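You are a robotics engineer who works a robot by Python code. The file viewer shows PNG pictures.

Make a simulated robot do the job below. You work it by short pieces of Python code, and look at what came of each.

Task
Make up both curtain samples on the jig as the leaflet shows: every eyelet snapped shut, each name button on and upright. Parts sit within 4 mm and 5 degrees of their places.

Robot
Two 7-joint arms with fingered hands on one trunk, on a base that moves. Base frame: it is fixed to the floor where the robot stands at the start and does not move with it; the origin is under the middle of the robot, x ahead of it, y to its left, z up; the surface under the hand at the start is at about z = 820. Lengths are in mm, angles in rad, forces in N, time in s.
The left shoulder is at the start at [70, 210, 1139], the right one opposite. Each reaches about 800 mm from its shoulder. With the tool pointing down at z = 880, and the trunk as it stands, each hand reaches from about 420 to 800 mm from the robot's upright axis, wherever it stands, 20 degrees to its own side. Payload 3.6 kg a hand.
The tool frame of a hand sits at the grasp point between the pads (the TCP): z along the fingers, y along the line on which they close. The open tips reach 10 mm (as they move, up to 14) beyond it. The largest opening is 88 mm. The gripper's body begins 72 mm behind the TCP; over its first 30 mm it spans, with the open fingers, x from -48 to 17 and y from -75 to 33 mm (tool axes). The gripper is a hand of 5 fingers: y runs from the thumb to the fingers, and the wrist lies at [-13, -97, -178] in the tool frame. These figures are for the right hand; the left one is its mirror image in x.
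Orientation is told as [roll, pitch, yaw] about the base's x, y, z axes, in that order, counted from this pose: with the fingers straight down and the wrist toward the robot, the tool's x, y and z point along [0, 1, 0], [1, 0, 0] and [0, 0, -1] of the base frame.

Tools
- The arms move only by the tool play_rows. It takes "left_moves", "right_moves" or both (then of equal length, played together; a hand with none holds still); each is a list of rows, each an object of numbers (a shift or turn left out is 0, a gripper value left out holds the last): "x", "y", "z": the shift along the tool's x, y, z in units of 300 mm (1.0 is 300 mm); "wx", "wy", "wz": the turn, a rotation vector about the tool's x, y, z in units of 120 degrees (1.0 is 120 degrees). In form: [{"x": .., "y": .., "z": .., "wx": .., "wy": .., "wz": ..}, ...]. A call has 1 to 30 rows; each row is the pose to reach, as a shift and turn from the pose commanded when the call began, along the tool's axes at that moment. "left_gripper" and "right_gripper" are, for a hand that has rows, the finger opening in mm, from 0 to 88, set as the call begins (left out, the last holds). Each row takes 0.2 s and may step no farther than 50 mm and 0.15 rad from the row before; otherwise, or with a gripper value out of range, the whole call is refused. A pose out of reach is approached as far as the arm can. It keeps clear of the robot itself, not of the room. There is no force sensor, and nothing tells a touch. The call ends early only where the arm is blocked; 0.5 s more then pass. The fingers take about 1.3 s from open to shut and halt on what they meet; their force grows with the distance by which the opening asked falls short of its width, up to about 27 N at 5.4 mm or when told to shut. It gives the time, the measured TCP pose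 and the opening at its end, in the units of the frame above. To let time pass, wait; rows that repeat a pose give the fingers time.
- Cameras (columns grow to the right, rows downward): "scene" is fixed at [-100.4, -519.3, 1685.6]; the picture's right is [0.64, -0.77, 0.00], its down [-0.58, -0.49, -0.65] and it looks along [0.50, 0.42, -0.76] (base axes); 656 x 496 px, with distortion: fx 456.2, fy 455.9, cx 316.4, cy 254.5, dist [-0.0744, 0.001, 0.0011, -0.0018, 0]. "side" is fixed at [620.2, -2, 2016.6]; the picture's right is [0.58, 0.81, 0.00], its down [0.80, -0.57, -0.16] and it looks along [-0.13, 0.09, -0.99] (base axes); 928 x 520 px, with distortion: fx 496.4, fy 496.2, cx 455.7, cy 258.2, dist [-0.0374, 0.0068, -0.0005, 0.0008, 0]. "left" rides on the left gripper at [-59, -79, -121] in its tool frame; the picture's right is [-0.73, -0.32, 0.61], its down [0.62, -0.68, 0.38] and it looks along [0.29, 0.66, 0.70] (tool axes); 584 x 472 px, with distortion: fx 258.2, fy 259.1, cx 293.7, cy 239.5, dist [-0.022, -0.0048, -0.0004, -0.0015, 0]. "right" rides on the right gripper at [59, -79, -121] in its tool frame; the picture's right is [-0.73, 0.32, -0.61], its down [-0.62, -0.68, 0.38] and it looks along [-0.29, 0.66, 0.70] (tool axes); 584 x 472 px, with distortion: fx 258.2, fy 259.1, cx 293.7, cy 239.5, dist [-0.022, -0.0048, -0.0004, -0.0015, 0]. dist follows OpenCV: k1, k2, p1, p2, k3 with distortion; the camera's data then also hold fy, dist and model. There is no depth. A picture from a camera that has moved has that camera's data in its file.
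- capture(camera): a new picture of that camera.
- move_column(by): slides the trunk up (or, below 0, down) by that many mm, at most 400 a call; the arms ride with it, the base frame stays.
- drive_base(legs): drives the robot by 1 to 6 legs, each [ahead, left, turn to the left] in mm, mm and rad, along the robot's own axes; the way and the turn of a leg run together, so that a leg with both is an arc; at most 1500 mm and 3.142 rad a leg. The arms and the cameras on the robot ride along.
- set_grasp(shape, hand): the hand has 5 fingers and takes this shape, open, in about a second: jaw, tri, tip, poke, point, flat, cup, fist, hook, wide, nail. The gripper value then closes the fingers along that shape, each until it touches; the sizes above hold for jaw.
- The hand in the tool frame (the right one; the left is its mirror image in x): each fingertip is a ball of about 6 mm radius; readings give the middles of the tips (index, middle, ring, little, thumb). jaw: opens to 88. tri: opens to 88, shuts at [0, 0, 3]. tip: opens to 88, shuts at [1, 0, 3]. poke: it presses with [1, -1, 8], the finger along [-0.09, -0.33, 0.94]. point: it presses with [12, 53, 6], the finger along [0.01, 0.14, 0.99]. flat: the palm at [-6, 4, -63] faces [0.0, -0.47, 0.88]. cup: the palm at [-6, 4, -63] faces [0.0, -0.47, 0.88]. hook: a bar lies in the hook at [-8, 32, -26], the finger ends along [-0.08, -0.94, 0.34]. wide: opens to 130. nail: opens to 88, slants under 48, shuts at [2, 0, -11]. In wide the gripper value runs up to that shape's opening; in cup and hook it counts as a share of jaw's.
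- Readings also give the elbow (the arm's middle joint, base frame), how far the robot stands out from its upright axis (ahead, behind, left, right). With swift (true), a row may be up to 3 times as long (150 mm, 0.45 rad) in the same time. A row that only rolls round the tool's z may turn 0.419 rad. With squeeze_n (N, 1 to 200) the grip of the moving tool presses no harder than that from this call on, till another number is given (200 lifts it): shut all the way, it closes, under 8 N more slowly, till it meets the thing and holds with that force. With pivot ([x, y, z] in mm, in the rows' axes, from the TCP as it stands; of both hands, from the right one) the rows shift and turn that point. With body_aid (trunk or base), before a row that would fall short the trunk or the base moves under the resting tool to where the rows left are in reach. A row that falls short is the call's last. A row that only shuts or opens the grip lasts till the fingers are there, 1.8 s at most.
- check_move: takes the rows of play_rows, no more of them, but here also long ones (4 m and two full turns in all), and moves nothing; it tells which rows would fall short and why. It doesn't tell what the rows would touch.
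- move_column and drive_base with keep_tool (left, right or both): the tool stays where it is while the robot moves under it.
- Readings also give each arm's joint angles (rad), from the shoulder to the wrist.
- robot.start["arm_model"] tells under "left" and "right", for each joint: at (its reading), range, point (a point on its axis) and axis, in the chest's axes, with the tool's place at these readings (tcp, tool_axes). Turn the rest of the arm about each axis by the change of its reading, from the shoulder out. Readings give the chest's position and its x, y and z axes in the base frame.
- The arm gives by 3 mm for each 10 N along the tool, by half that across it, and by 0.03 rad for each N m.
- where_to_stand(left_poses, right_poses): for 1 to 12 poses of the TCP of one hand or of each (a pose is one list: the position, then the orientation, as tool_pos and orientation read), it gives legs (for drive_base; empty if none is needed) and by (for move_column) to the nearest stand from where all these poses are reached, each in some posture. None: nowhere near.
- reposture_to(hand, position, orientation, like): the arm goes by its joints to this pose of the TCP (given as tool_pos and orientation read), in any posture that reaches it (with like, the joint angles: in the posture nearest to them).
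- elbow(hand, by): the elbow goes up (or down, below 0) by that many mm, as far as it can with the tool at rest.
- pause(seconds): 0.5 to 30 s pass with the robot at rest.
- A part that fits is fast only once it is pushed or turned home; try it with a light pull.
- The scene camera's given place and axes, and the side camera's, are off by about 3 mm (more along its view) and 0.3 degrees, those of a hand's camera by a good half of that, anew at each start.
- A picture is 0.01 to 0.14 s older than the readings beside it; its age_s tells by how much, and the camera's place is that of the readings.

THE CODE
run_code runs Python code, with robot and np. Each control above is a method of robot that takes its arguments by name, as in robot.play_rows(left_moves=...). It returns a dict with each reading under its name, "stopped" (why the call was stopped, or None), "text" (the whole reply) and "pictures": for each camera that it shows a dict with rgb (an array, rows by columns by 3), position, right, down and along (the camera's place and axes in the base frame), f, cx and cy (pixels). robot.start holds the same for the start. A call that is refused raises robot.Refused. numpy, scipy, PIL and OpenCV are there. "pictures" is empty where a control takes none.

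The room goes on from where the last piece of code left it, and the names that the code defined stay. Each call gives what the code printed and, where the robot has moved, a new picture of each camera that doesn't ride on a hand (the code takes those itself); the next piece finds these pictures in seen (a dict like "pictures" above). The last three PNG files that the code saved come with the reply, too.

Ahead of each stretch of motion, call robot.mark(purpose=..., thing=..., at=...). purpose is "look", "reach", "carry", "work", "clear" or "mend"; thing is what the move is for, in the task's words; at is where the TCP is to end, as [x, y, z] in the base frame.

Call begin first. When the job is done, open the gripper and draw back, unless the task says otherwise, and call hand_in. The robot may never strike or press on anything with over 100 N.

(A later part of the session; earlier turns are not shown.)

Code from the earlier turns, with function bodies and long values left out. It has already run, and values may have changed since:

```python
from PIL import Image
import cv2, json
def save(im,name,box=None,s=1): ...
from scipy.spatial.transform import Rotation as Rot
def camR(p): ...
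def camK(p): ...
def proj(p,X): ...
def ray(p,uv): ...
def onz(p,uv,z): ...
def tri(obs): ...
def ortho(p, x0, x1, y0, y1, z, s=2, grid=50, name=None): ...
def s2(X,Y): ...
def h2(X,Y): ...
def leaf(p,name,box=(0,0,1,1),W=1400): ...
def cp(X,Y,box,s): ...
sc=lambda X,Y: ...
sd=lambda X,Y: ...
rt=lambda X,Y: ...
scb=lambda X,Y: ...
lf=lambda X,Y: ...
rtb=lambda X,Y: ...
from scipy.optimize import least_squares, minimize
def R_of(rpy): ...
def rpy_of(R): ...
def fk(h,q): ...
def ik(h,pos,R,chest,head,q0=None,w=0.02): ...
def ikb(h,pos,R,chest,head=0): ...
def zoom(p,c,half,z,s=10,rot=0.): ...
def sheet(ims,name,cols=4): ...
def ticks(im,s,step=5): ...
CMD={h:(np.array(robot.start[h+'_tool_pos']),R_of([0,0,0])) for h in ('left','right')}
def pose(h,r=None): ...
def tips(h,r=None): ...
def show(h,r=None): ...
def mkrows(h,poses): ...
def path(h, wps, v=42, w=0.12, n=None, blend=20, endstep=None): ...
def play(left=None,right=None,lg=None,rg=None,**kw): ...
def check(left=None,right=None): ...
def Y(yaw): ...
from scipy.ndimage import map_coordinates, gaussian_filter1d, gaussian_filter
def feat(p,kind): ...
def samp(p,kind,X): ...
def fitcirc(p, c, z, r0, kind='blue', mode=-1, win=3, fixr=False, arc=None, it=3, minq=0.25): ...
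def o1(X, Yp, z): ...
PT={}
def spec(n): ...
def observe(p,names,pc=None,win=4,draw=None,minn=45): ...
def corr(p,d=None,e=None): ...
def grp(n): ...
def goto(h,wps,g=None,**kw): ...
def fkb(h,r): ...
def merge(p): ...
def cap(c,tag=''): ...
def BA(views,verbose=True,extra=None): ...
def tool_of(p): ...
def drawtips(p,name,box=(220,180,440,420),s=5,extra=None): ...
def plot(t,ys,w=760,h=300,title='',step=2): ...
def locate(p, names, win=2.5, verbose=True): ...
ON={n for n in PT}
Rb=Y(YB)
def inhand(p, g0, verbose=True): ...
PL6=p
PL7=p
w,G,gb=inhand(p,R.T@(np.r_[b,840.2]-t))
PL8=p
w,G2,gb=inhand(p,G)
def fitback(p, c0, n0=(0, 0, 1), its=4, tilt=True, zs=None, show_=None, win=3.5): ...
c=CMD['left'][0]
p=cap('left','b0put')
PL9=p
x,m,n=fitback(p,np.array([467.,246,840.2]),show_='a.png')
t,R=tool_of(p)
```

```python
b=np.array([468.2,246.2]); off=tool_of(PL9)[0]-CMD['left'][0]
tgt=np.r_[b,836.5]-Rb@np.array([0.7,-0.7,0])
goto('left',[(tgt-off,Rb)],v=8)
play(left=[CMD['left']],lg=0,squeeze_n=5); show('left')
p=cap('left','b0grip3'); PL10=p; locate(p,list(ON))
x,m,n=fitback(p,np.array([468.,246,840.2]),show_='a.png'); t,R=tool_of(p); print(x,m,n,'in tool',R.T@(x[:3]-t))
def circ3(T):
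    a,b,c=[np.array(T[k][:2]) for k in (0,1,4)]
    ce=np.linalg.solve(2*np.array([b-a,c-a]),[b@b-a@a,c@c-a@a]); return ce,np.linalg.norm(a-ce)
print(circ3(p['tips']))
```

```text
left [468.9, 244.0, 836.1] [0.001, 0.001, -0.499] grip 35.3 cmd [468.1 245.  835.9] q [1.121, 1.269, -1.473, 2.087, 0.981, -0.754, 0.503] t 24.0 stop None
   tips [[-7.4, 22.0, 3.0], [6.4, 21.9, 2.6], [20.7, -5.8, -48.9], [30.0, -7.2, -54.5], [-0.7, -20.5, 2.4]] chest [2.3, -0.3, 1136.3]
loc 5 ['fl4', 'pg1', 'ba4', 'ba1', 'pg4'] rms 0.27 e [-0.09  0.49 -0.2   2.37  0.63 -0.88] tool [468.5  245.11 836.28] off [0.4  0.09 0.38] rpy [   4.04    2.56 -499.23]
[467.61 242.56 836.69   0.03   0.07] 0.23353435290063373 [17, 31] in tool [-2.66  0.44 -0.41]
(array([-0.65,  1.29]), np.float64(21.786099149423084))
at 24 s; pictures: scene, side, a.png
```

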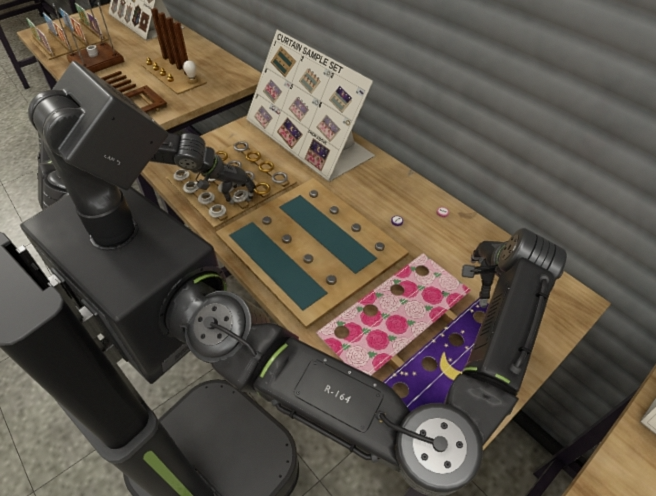

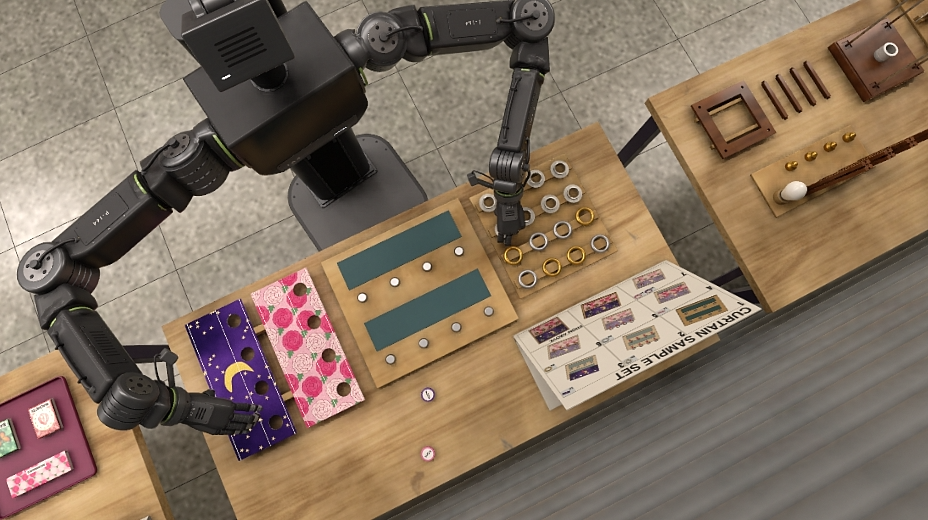

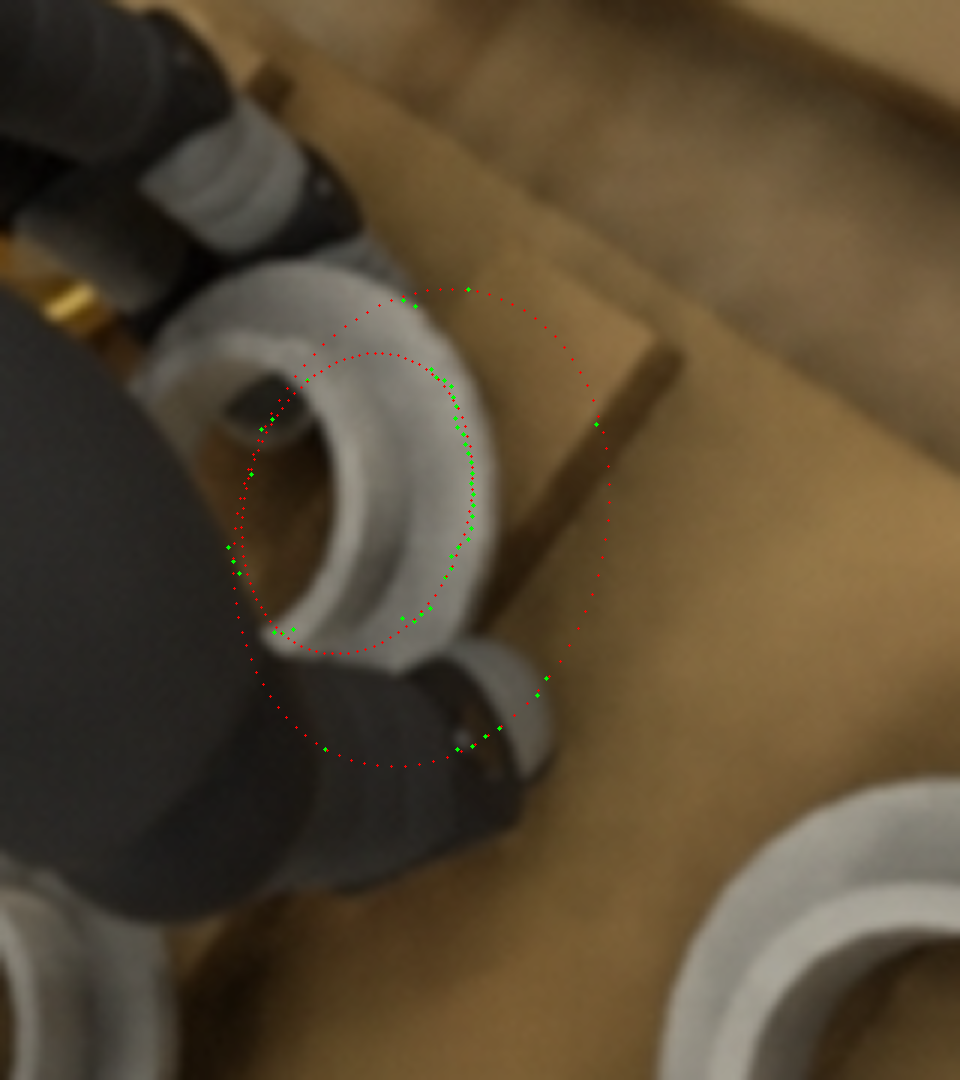

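```python
t,R=tool_of(PL10)
for g in ([0,0,-17],[2,2,-13],[0,3,-20]):
    x,m,n=fitback(PL10,t+R@np.array(g),win=6,its=6,show_='a.png' if g[2]==-17 else None); print(x,m,n,'in tool',R.T@(x[:3]-t),R.T@np.array([x[3],x[4],1]))
p=cap('right','w'); save(p['rgb'],'b.png',s=2)
save(seen['scene']['rgb'],'c.png',box=(190,140,280,220),s=12)
```

```text
[472.12 246.76 848.87  -0.16   0.15] 0.09905867546457259 [33, 39] in tool [  3.23   2.36 -12.58] [ 0.06 -0.21 -1.  ]
[472.14 246.77 848.85  -0.16   0.15] 0.09940426422270576 [33, 38] in tool [  3.25   2.37 -12.56] [ 0.06 -0.21 -1.  ]
[472.1  246.8  848.91  -0.16   0.15] 0.1018488546296048 [33, 38] in tool [  3.25   2.32 -12.62] [ 0.06 -0.21 -1.  ]
at 24 s; pictures: a.png, b.png, c.png
```

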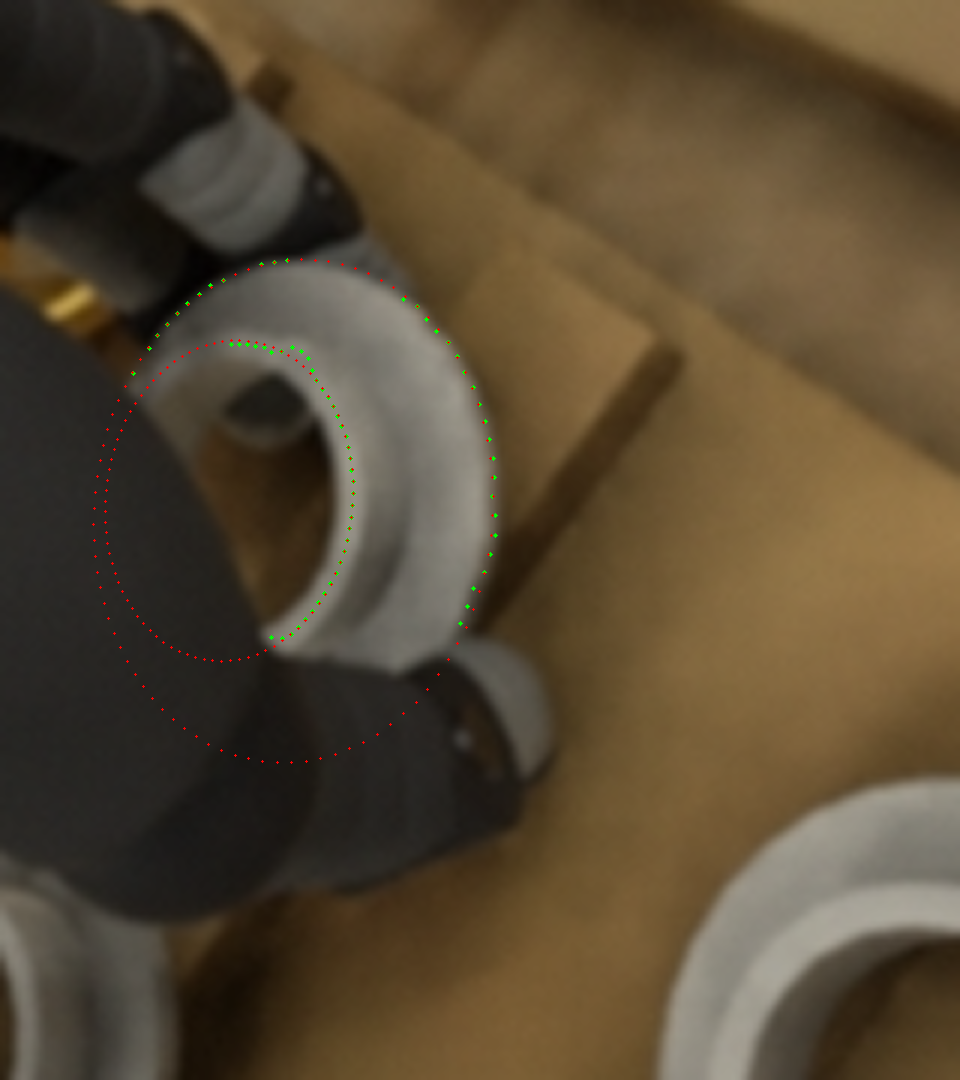

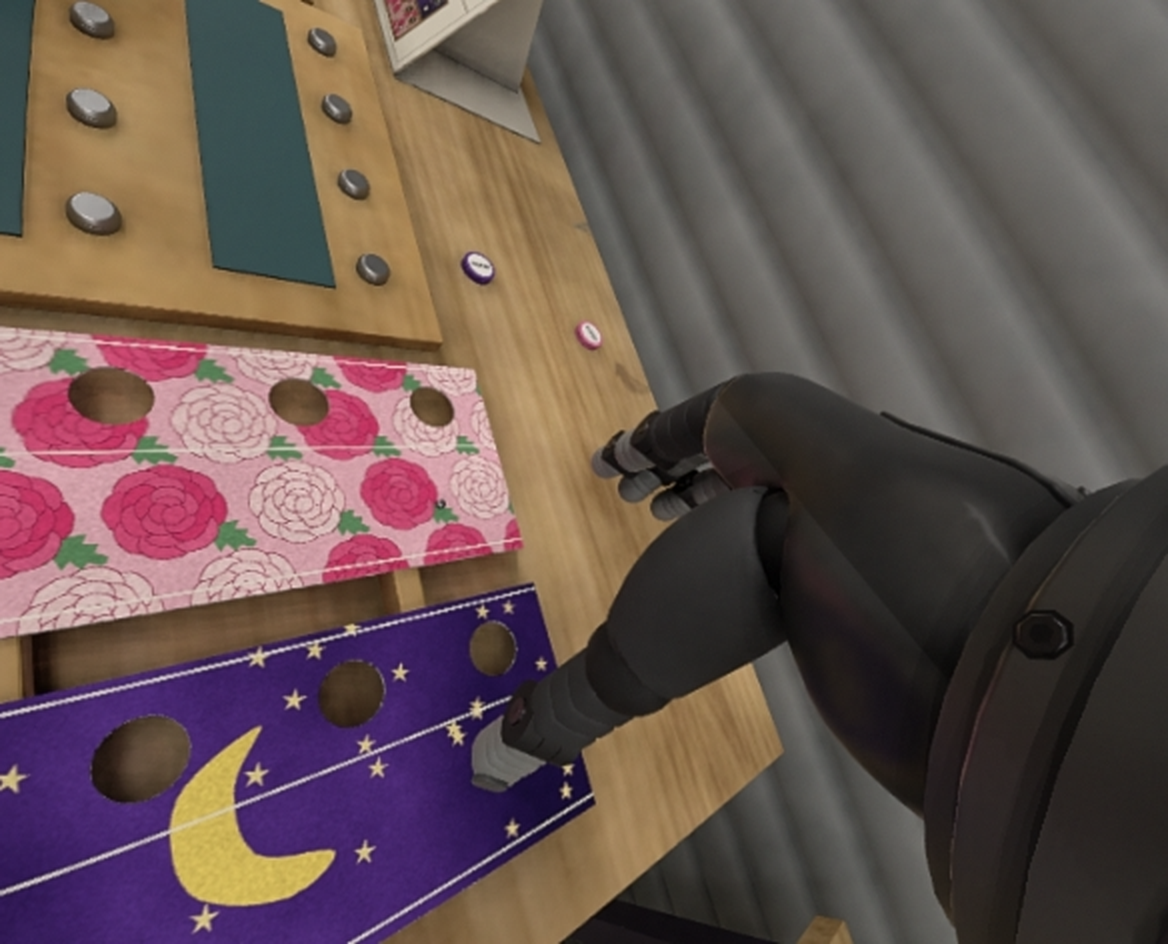

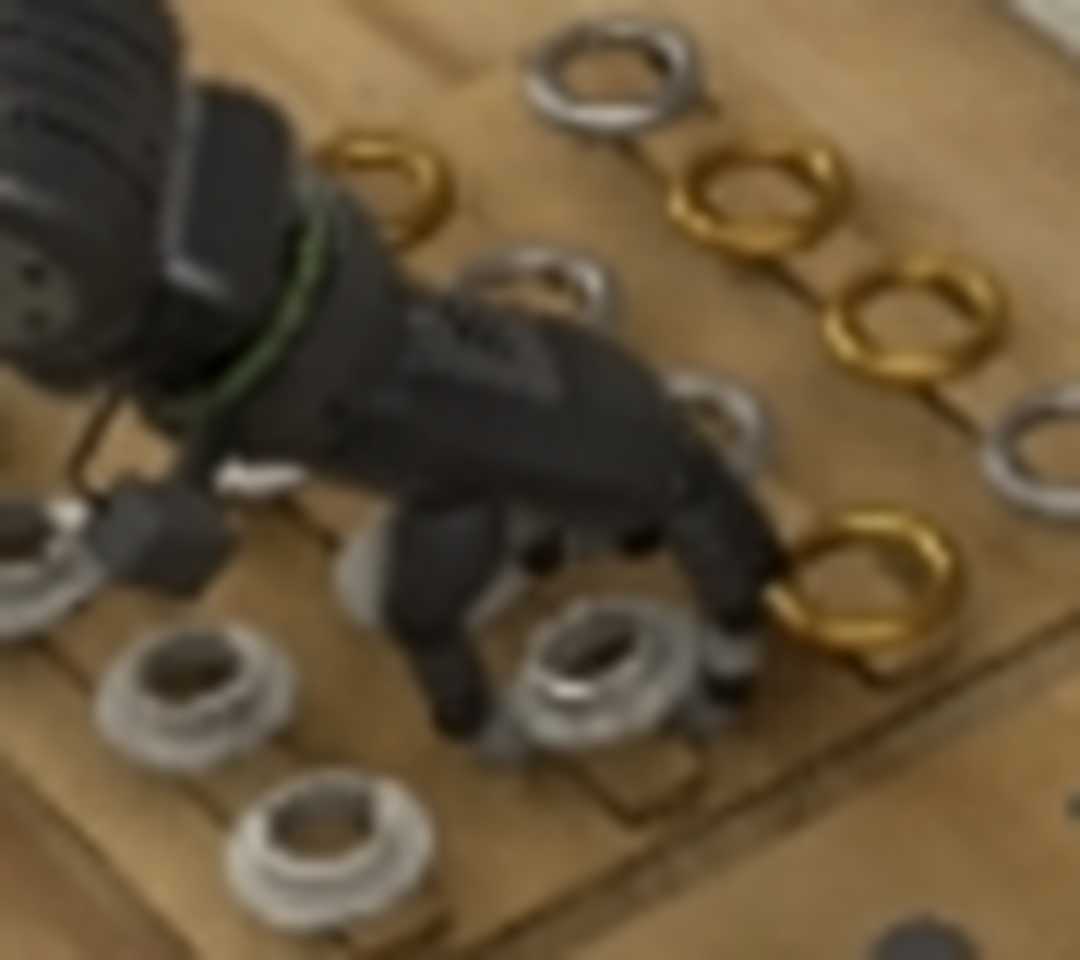

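```python
robot.mark(purpose='carry',thing='eyelet back onto a peg of the jig',at=[456.,126.,845.])
pg=PT['pg4']; hv=np.r_[pg[:2],847.]-Rb@np.array([0.5,0.5,0])
c=CMD['left'][0]; off=np.array([-0.6,-0.5,0.])
goto('left',[(np.r_[c[:2],866],Rb),(np.r_[hv[:2],866]-off,Rb),(hv-off,Rb)],blend=12,v=32); show('left')
p=cap('left','p4at'); PL11=p; locate(p,[n for n in ON if n!='pg4'])
t,R=tool_of(p); x,m,n=fitback(p,t+R@np.array([3.2,2.3,-12.6]),n0=(-.16,.15),show_='a.png');  print(x,m,n,'in tool',R.T@(x[:3]-t),R.T@np.array([x[3],x[4],1]))
print('peg in tool',R.T@(pg-t))
save(p['rgb'],'b.png',s=2)
```

```text
left [454.8, 125.6, 854.2] [0.004, -0.007, -0.498] grip 0.0 cmd [455.8 126.5 847. ] q [1.107, 0.969, -1.422, 2.199, 0.742, -1.065, 0.853] t 26.1 stop None
   tips [[-6.3, 4.1, 4.5], [7.8, 2.0, 2.0], [21.0, -6.4, -45.6], [31.1, -7.8, -52.6], [1.4, -9.9, 2.9]] chest [-0.2, -1.2, 1136.5]
loc 5 ['pg1', 'br', 'pg5', 'bm', 'pg6'] rms 0.49 e [ 0.22  0.23 -0.67  0.19 -0.95  0.73] tool [454.88 125.57 852.53] off [-0.92 -0.98  5.53] rpy [   5.29   -7.4  -497.6 ]
[446.68 127.61 879.74   0.08  -0.11] 0.2697779921389021 [13, 13] in tool [ -1.97  -7.98 -27.29] [-0.05  0.13 -1.  ]
peg in tool [1.03 0.5  7.56]
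at 26 s; pictures: scene, side, a.png, b.png
```

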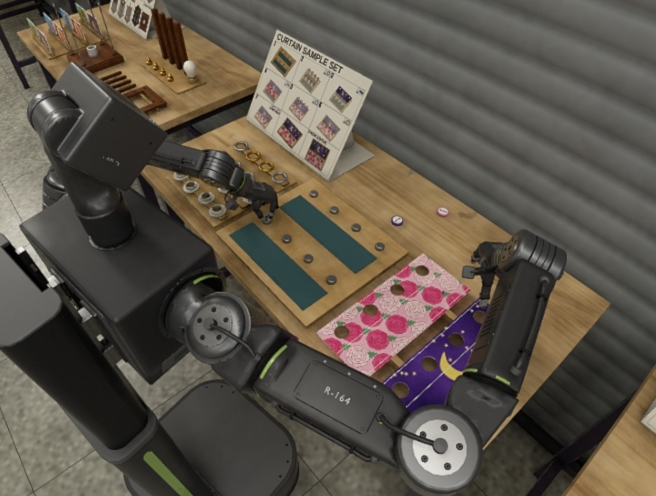

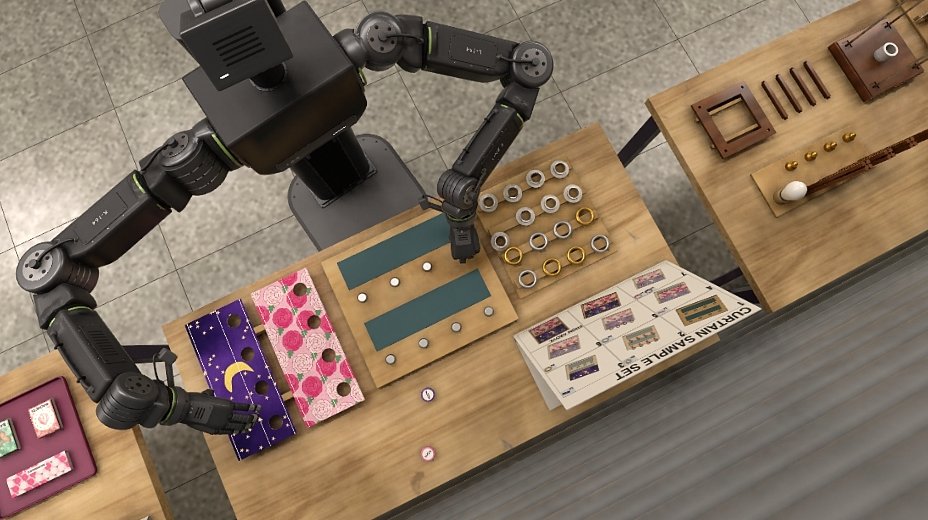

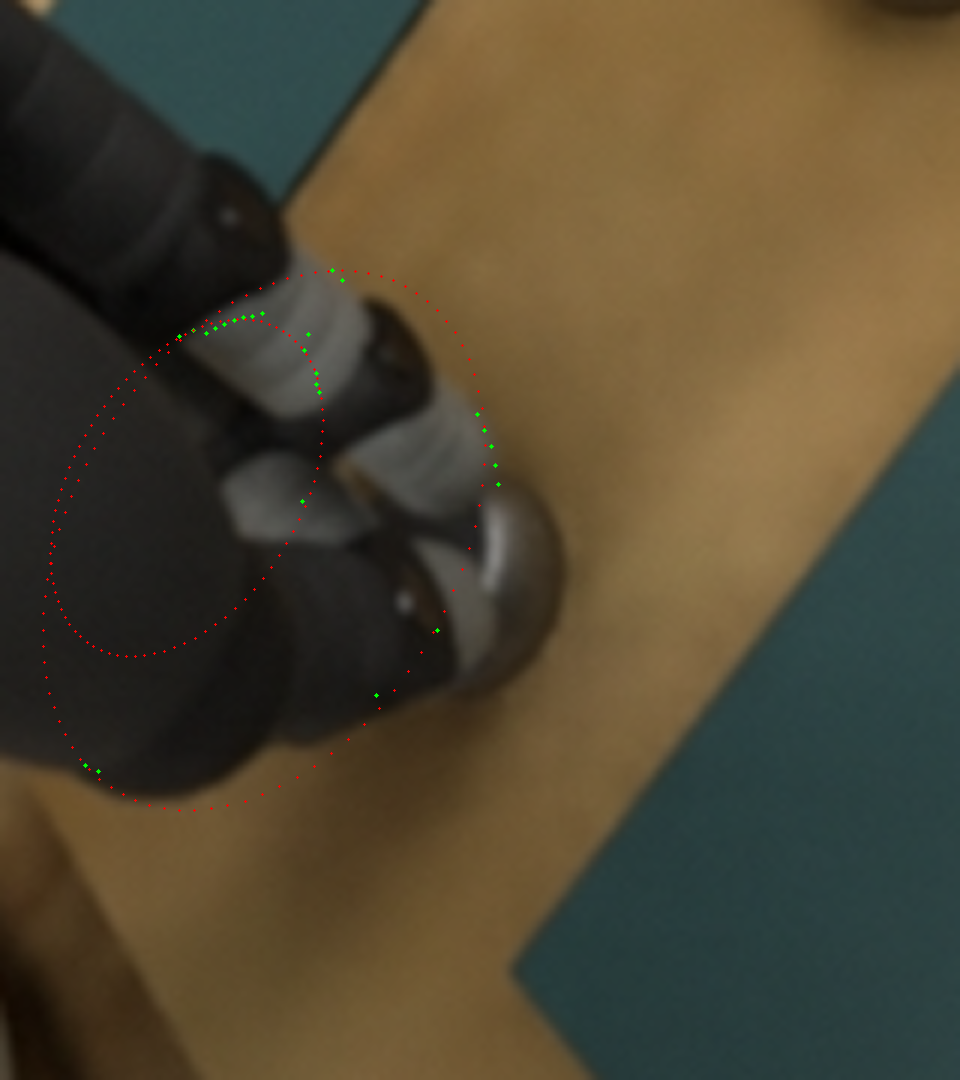

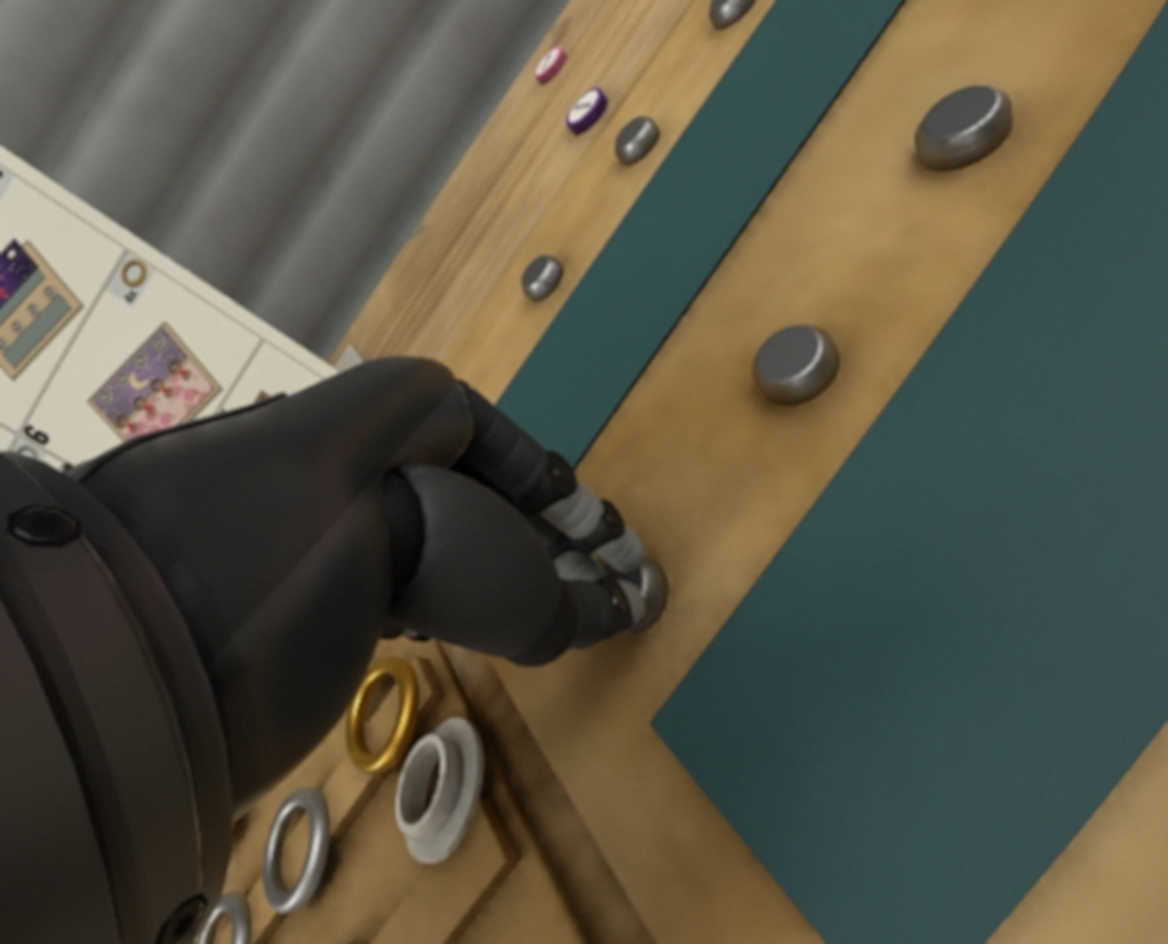

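```python
p=PL11; q=corr(p)
c0=onz(q,(223,395),838); print(c0)
def fitback_img(p,x,name,half=45,s=9):
    q=corr(p); u=proj(q,x[:3]); x0=int(np.clip(u[0]-half,0,584-2*half)); y0=int(np.clip(u[1]-half,0,472-2*half))
    im=cv2.resize(p['rgb'][y0:y0+2*half,x0:x0+2*half],None,fx=s,fy=s,interpolation=cv2.INTER_CUBIC)
    n=np.array([x[3],x[4],1]);n/=np.linalg.norm(n);a=np.cross([0,1,0],n);a/=np.linalg.norm(a);b=np.cross(n,a)
    for r,h in ((23.15,0),(14.15,8.05)):
        for th in np.linspace(0,6.28,60):
            v=proj(q,x[:3]+n*h+r*(a*np.cos(th)+b*np.sin(th))); cv2.circle(im,(int((v[0]-x0+.5)*s),int((v[1]-y0+.5)*s)),1,(255,0,0),-1)
    if name: Image.fromarray(im).save(name)
    return im
x,m,n=fitback(p,c0,win=5,its=6); print(x,m,n); fitback_img(p,x,'a.png')
robot.mark(purpose='mend',thing='the eyelet back that slid off onto the rack',at=[497,222,845])
c=CMD['left'][0]
goto('left',[(c+[0,0,32],Rb),((490,205,885),Rb)],g=42,blend=14,v=30); show('left')
p=cap('left','fallen'); PL12=p; locate(p,list(ON))
x,m,n=fitback(p,x[:3],n0=x[3:],win=4,its=6); print(x,m,n); fitback_img(p,x,'b.png'); XF=x
save(p['rgb'],'c.png',s=2)
```

```text
[485.28 219.86 838.  ]
[491.93 223.33 835.74   0.19  -0.03] 0.10470638233095286 [55, 87]
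left [491.8, 205.0, 884.0] [0.0, 0.0, -0.498] grip 42.1 cmd [490. 205. 885.] q [1.189, 1.147, -1.381, 2.084, 1.037, -0.93, 0.545] t 27.8 stop None
   tips [[-7.5, 26.5, 2.4], [6.5, 27.3, 3.0], [21.6, -6.1, -47.4], [31.1, -7.8, -52.6], [0.8, -27.5, 3.6]] chest [1.7, 0.2, 1140.4]
loc 9 ['pg1', 'pg2', 'pg5', 'bm', 'ba1', 'ri7', 'ri1', 'pg4', 'ri2'] rms 0.37 e [-0.59  0.2  -0.31  0.52 -0.59 -0.62] tool [491.1  205.04 884.51] off [ 1.1   0.04 -0.49] rpy [   0.9    -0.57 -498.9 ]
[492.14 223.27 837.06   0.19  -0.03] 0.1042019126418623 [70, 46]
at 28 s; pictures: scene, side, a.png, b.png, c.png
```

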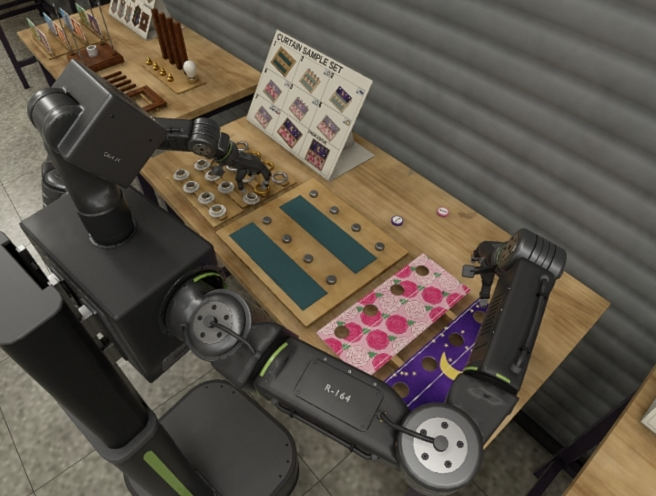

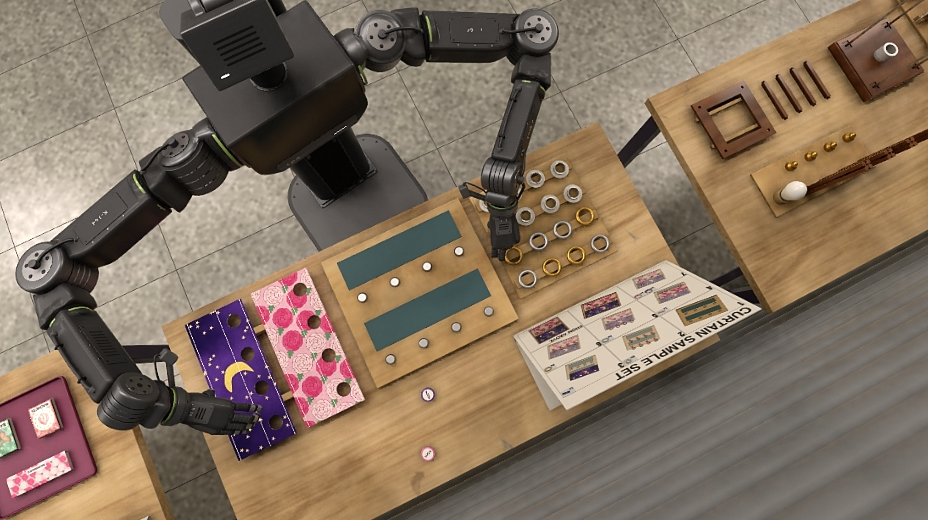

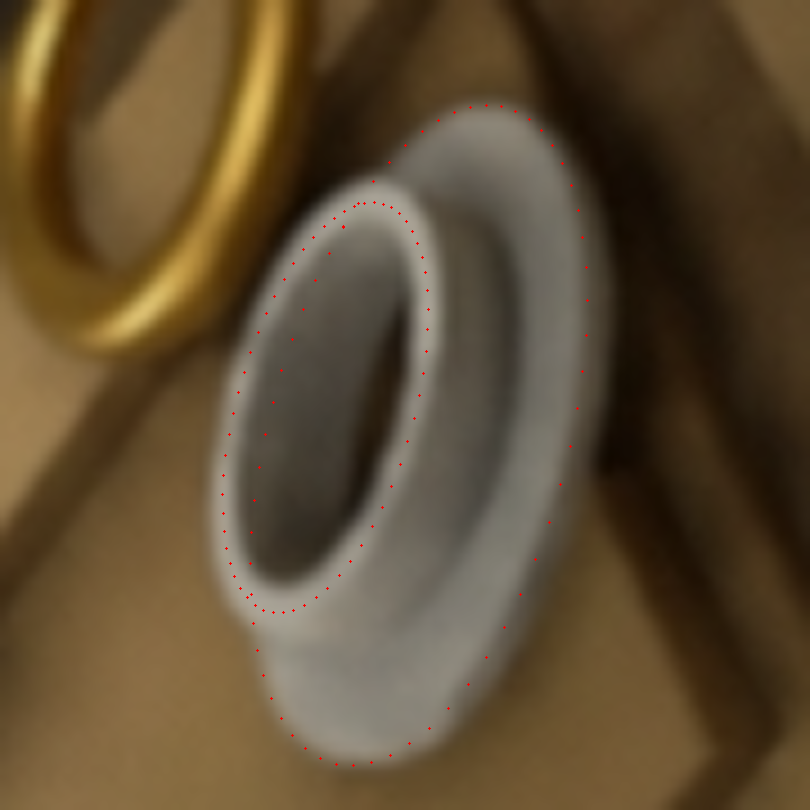

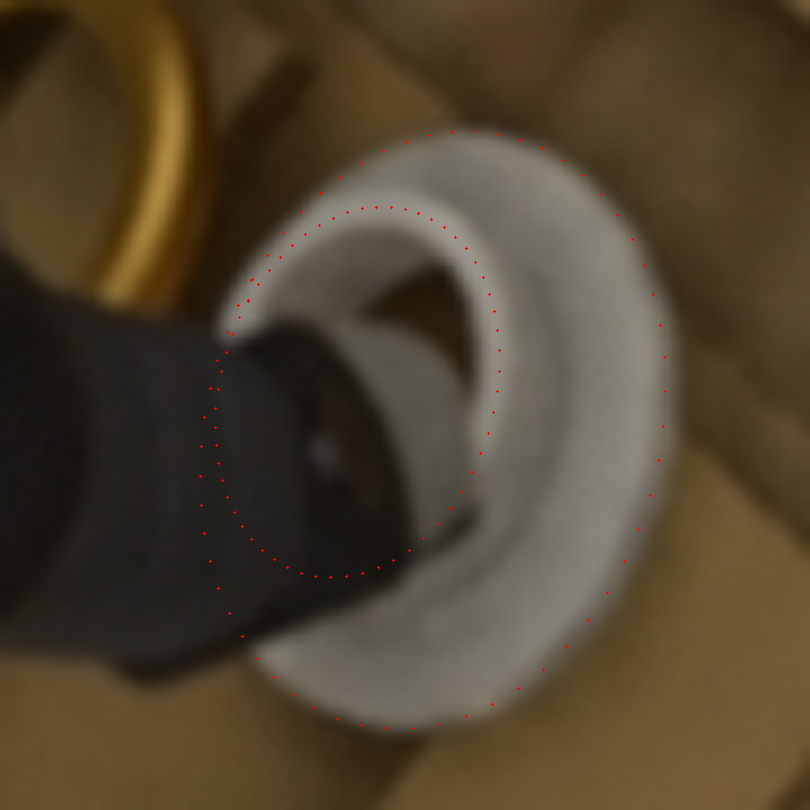

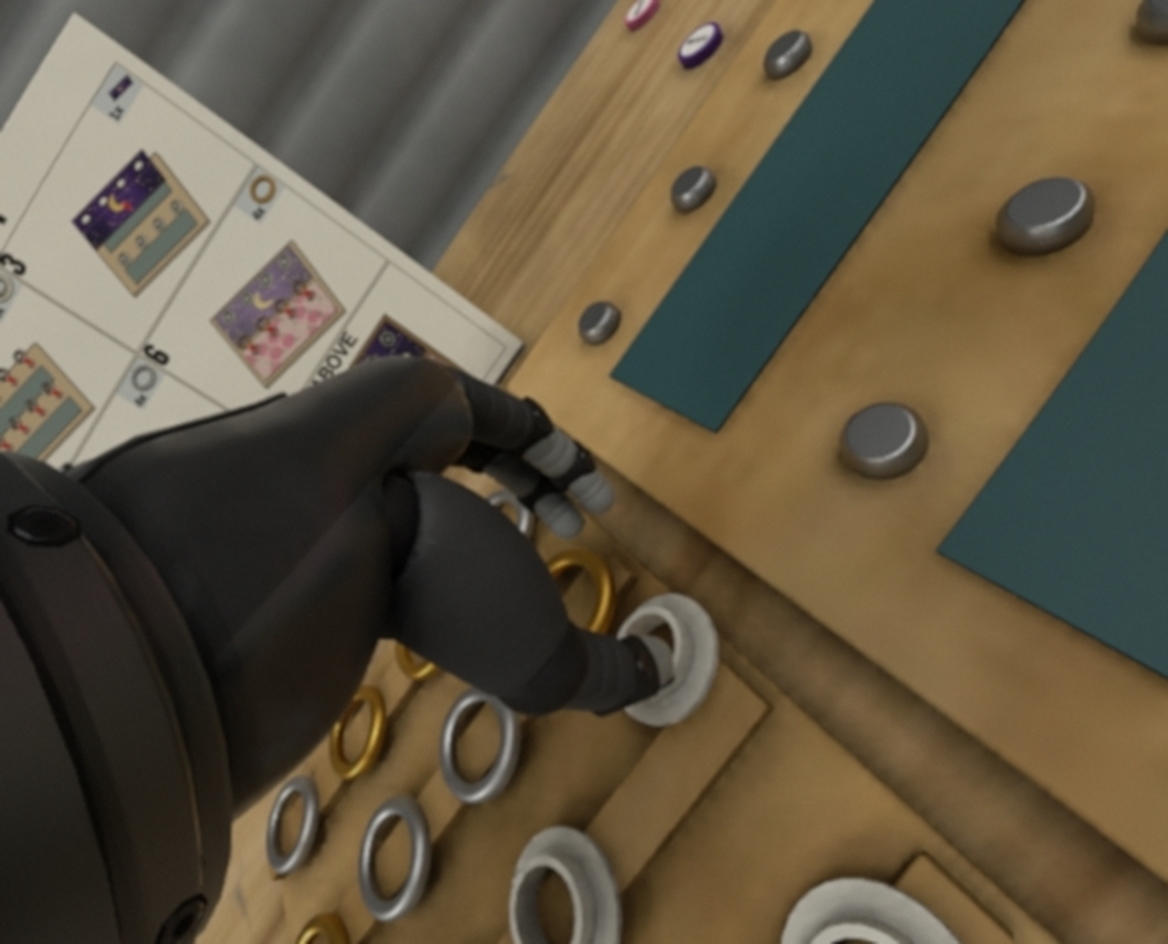

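```python
f=fitcirc(corr(PL11),PT['ri0'],PT['ri0'][2],**spec('ri0')); print('ring0',PT['ri0'],f['c'])
nrm=np.array([0.19,-0.03,1]); nrm/=np.linalg.norm(nrm); cF=np.array([492.1,223.3,836.8])
ax=np.cross([0,0,1],nrm); Rf=Rot.from_rotvec(ax/np.linalg.norm(ax)*np.arcsin(np.linalg.norm(ax))).as_matrix()@Y(-1.1)
tg=cF-Rf@np.array([0.3,0.3,6.5])
check(left=[(tg+nrm*16,Rf),(tg,Rf)])
goto('left',[(tg+nrm*15,Rf)],g=37,v=20); show('left')
p=cap('left','fallen2'); PL13=p; locate(p,list(ON))
x,m,n=fitback(p,cF,n0=(.19,-.03),win=3,its=5); t,R=tool_of(p); print(x,m,n,'in tool',R.T@(x[:3]-t),R.T@np.array([x[3],x[4],1])); fitback_img(p,x,'b.png');
```

```text
ring0 [538.41 227.7  840.8 ] [536.56 225.34 840.8 ]
every row is in reach
left fingertips at the last pose, as now bent (base frame): [[498.0, 196.0, 838.0], [511.0, 202.0, 836.0], [518.0, 237.0, 887.0], [527.0, 242.0, 890.0], [480.0, 248.0, 843.0]]
left [496.4, 221.5, 857.3] [-0.156, 0.11, -1.109] grip 37.5 cmd [495.7 222.8 858. ] q [1.21, 1.019, -1.386, 1.656, 1.78, -1.058, -0.548] t 29.9 stop None
   tips [[-6.5, 24.3, 2.3], [6.6, 24.6, 3.3], [20.4, -6.4, -45.9], [31.1, -7.8, -52.6], [0.2, -24.7, 1.3]] chest [2.7, -0.7, 1140.5]
loc 11 ['fl4', 'pg3', 'pg1', 'pg2', 'ba4', 'br', 'pg5', 'bm', 'pg6', 'ri1', 'pg4'] rms 0.50 e [ 0.   -0.36 -0.    0.95 -1.27  1.26] tool [496.36 221.65 858.04] off [ 0.65 -1.14  0.05] rpy [ -153.24   108.81 -1106.84]
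[491.97 223.81 836.83   0.2   -0.04] 0.10691016097709216 [69, 72] in tool [ 0.36 -1.57 21.72] [ 0.    0.01 -1.02]
at 30 s; pictures: scene, side, b.png
```

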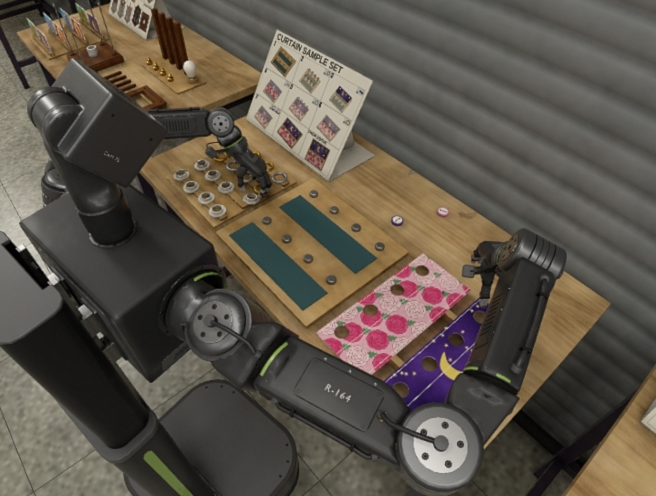

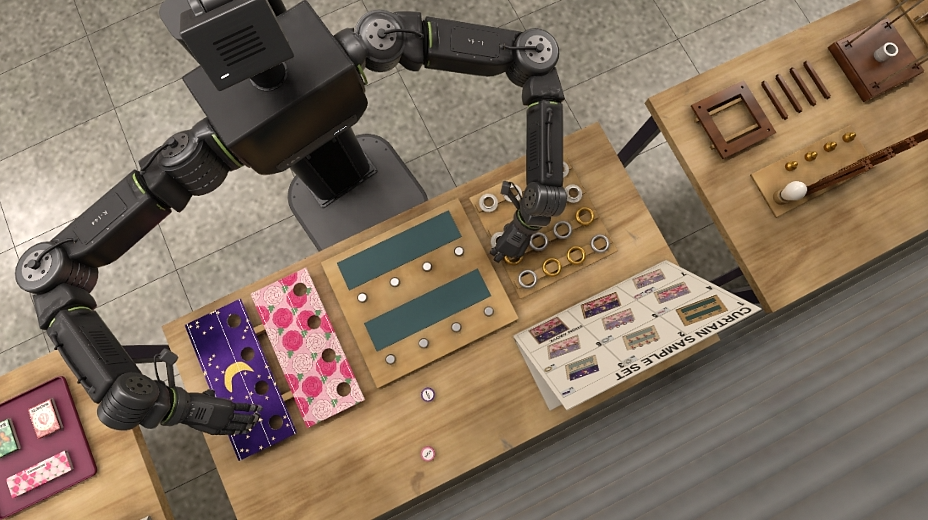

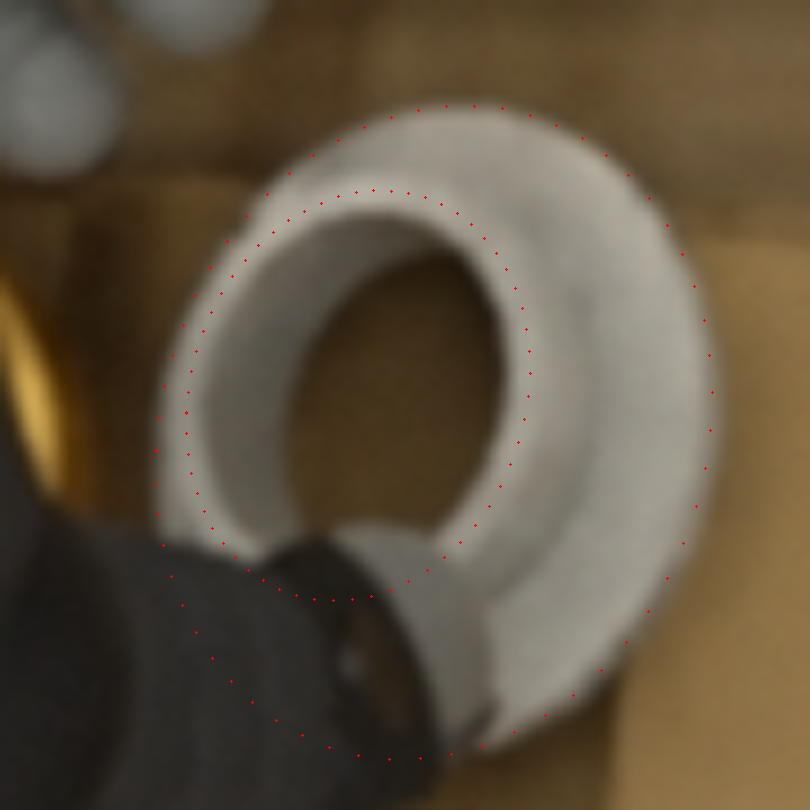

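```python
g=R.T@(x[:3]-t); d=g-np.array([0.2,0.3,6.0]); c=CMD['left'][0]
goto('left',[(c+Rf@np.r_[d[:2],5],Rf),(c+Rf@d,Rf)],g=33.5,v=6,blend=3); show('left')
p=cap('left','fallen3'); PL14=p; locate(p,list(ON))
x,m,n=fitback(p,x[:3],n0=x[3:],win=3,its=5); t,R=tool_of(p); print(x,m,n,'in tool',R.T@(x[:3]-t),R.T@np.array([x[3],x[4],1])); fitback_img(p,x,'a.png');
play(left=[CMD['left']],lg=0,squeeze_n=5); show('left')
p=cap('left','fallen4'); PL15=p; locate(p,list(ON))
x,m,n=fitback(p,x[:3],n0=x[3:],win=3,its=5); t,R=tool_of(p); print(x,m,n,'in tool',R.T@(x[:3]-t),R.T@np.array([x[3],x[4],1]),circ3(p['tips'])); fitback_img(p,x,'b.png');
```

```text
left [492.8, 225.7, 844.2] [-0.152, 0.107, -1.109] grip 35.0 cmd [492.1 225.  842.7] q [1.178, 1.026, -1.391, 1.656, 1.77, -1.03, -0.567] t 31.1 stop None
   tips [[-7.0, 22.9, 2.3], [7.2, 22.8, 2.7], [21.5, -5.7, -47.4], [30.7, -6.6, -52.8], [0.0, -23.9, 1.6]] chest [2.6, -0.6, 1140.5]
loc 9 ['fl4', 'pg3', 'pg2', 'ba4', 'br', 'pg5', 'bm', 'ri1', 'pg4'] rms 0.57 e [-0.65 -0.04 -0.36  2.34 -0.41  0.92] tool [492.35 225.2  843.6 ] off [0.26 0.21 0.86] rpy [ -150.96   110.14 -1107.76]
[492.39 223.53 836.45   0.19  -0.05] 0.09562966898588243 [48, 90] in tool [0.34 2.29 6.96] [-0.01  0.02 -1.02]
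left [492.5, 225.4, 844.0] [-0.152, 0.107, -1.109] grip 27.3 cmd [492.1 225.  842.7] q [1.178, 1.026, -1.391, 1.658, 1.77, -1.03, -0.565] t 32.2 stop None
   tips [[-7.3, 18.1, 3.8], [8.2, 18.4, 3.0], [21.2, -6.0, -47.5], [29.8, -6.0, -52.5], [-0.5, -21.4, 1.9]] chest [2.6, -0.5, 1140.5]
loc 8 ['fl4', 'pg1', 'pg2', 'ba4', 'br', 'pg5', 'bm', 'pg4'] rms 0.46 e [-0.78 -0.16 -0.75  1.38 -0.48  1.56] tool [491.96 224.84 843.05] off [-0.14 -0.16  0.31] rpy [ -151.48   109.29 -1107.16]
[490.82 226.19 837.18   0.21  -0.05] 0.09848419095711236 [46, 67] in tool [ 0.51 -1.07  6.02] [ 0.01  0.03 -1.02] (array([ 0.82, -0.84]), np.float64(20.604748717714596))
at 32 s; pictures: scene, side, a.png, b.png
```

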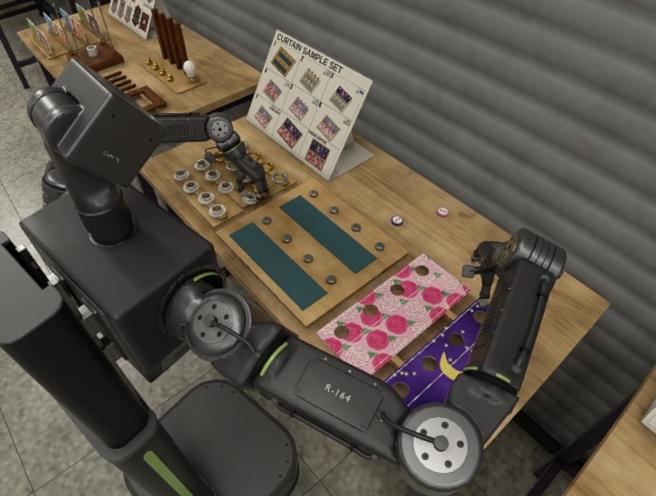

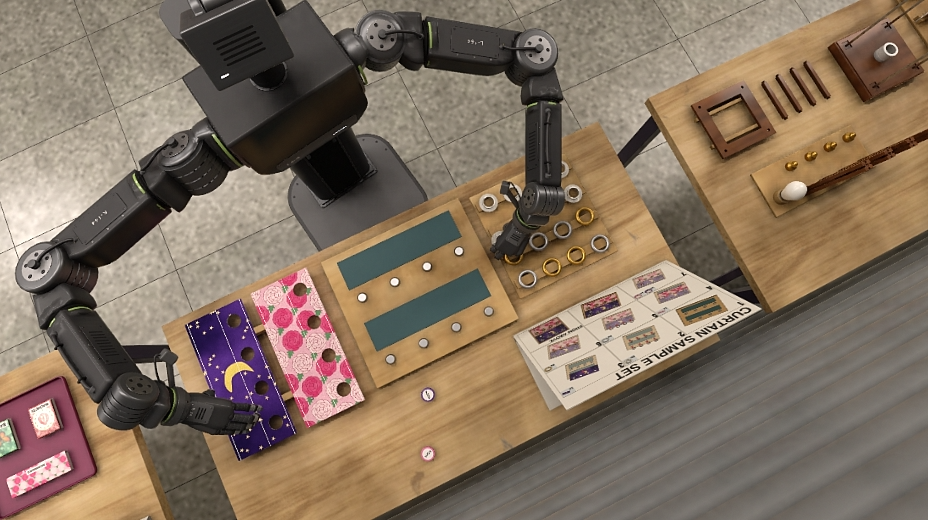

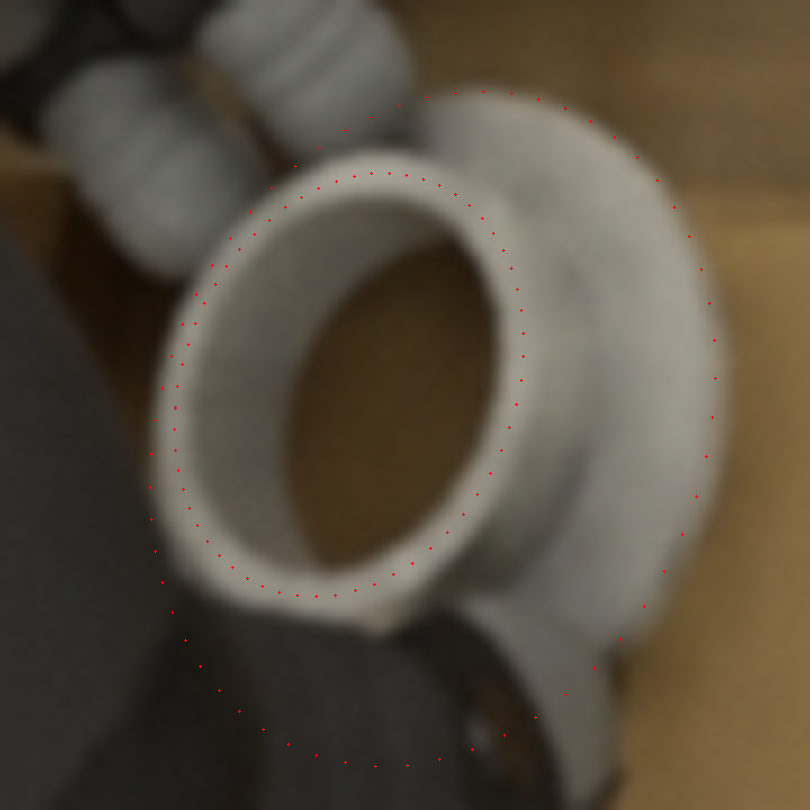

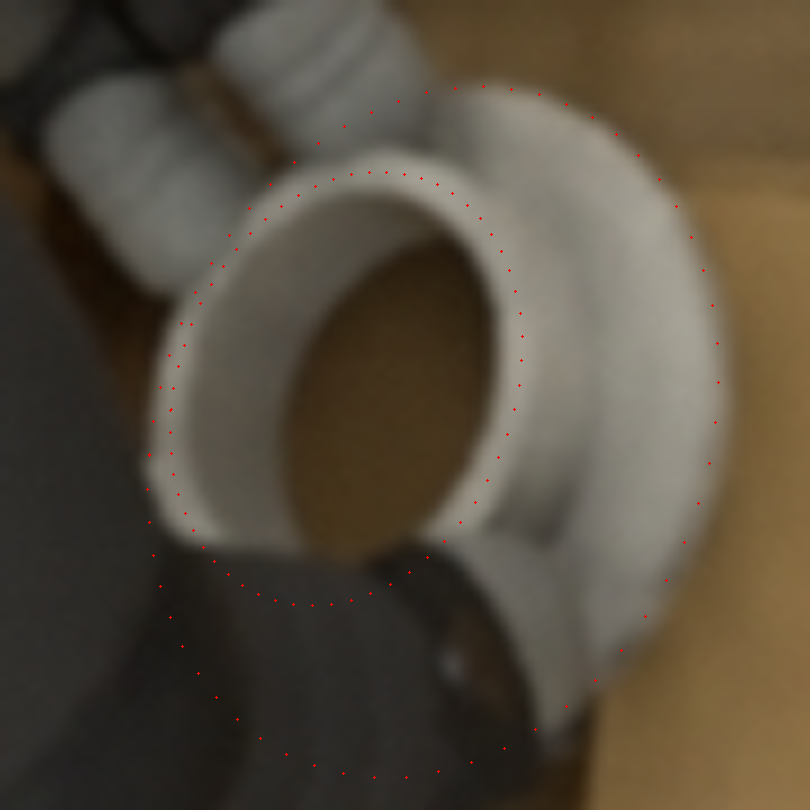

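```python
robot.mark(purpose='carry',thing='eyelet back onto a peg of the jig',at=[456.,126.,843.])
c=CMD['left'][0]
goto('left',[(c+nrm*10,Rf),(np.array([486,212,864.]),Y(-0.95))],v=14,blend=6,w=0.1); show('left')
p=cap('left','lift2'); PL16=p; locate(p,list(ON)); t,R=tool_of(p)
x,m,n=fitback(p,t+R@np.array([.5,-1,6.5]),win=3,its=5); print(x,m,n,'in tool',R.T@(x[:3]-t),R.T@np.array([x[3],x[4],1]),circ3(p['tips'])); fitback_img(p,x,'b.png');
```

```text
left [485.6, 210.7, 864.0] [-0.003, -0.002, -0.95] grip 25.7 cmd [486. 212. 864.] q [1.164, 1.152, -1.391, 1.925, 1.499, -0.812, -0.244] t 33.7 stop None
   tips [[-6.3, 17.1, 2.3], [8.2, 18.4, 3.0], [20.9, -5.0, -52.9], [31.3, -6.2, -56.9], [0.1, -20.0, 2.1]] chest [2.4, -0.5, 1140.5]
loc 9 ['fl4', 'pg3', 'pg2', 'ba4', 'br', 'pg5', 'bm', 'ri1', 'pg4'] rms 0.15 e [-0.04  0.35 -0.33  0.45 -0.22  0.7 ] tool [485.43 211.7  863.87] off [-0.57 -0.3  -0.13] rpy [  -1.34   -1.08 -949.58]
[484.08 213.6  858.78   0.01  -0.  ] 0.11136420386534773 [44, 45] in tool [ 0.02 -2.34  5.09] [ 0.    0.01 -1.  ] (array([ 2.58, -0.47]), np.float64(19.68770379615979))
at 34 s; pictures: scene, side, b.png
```

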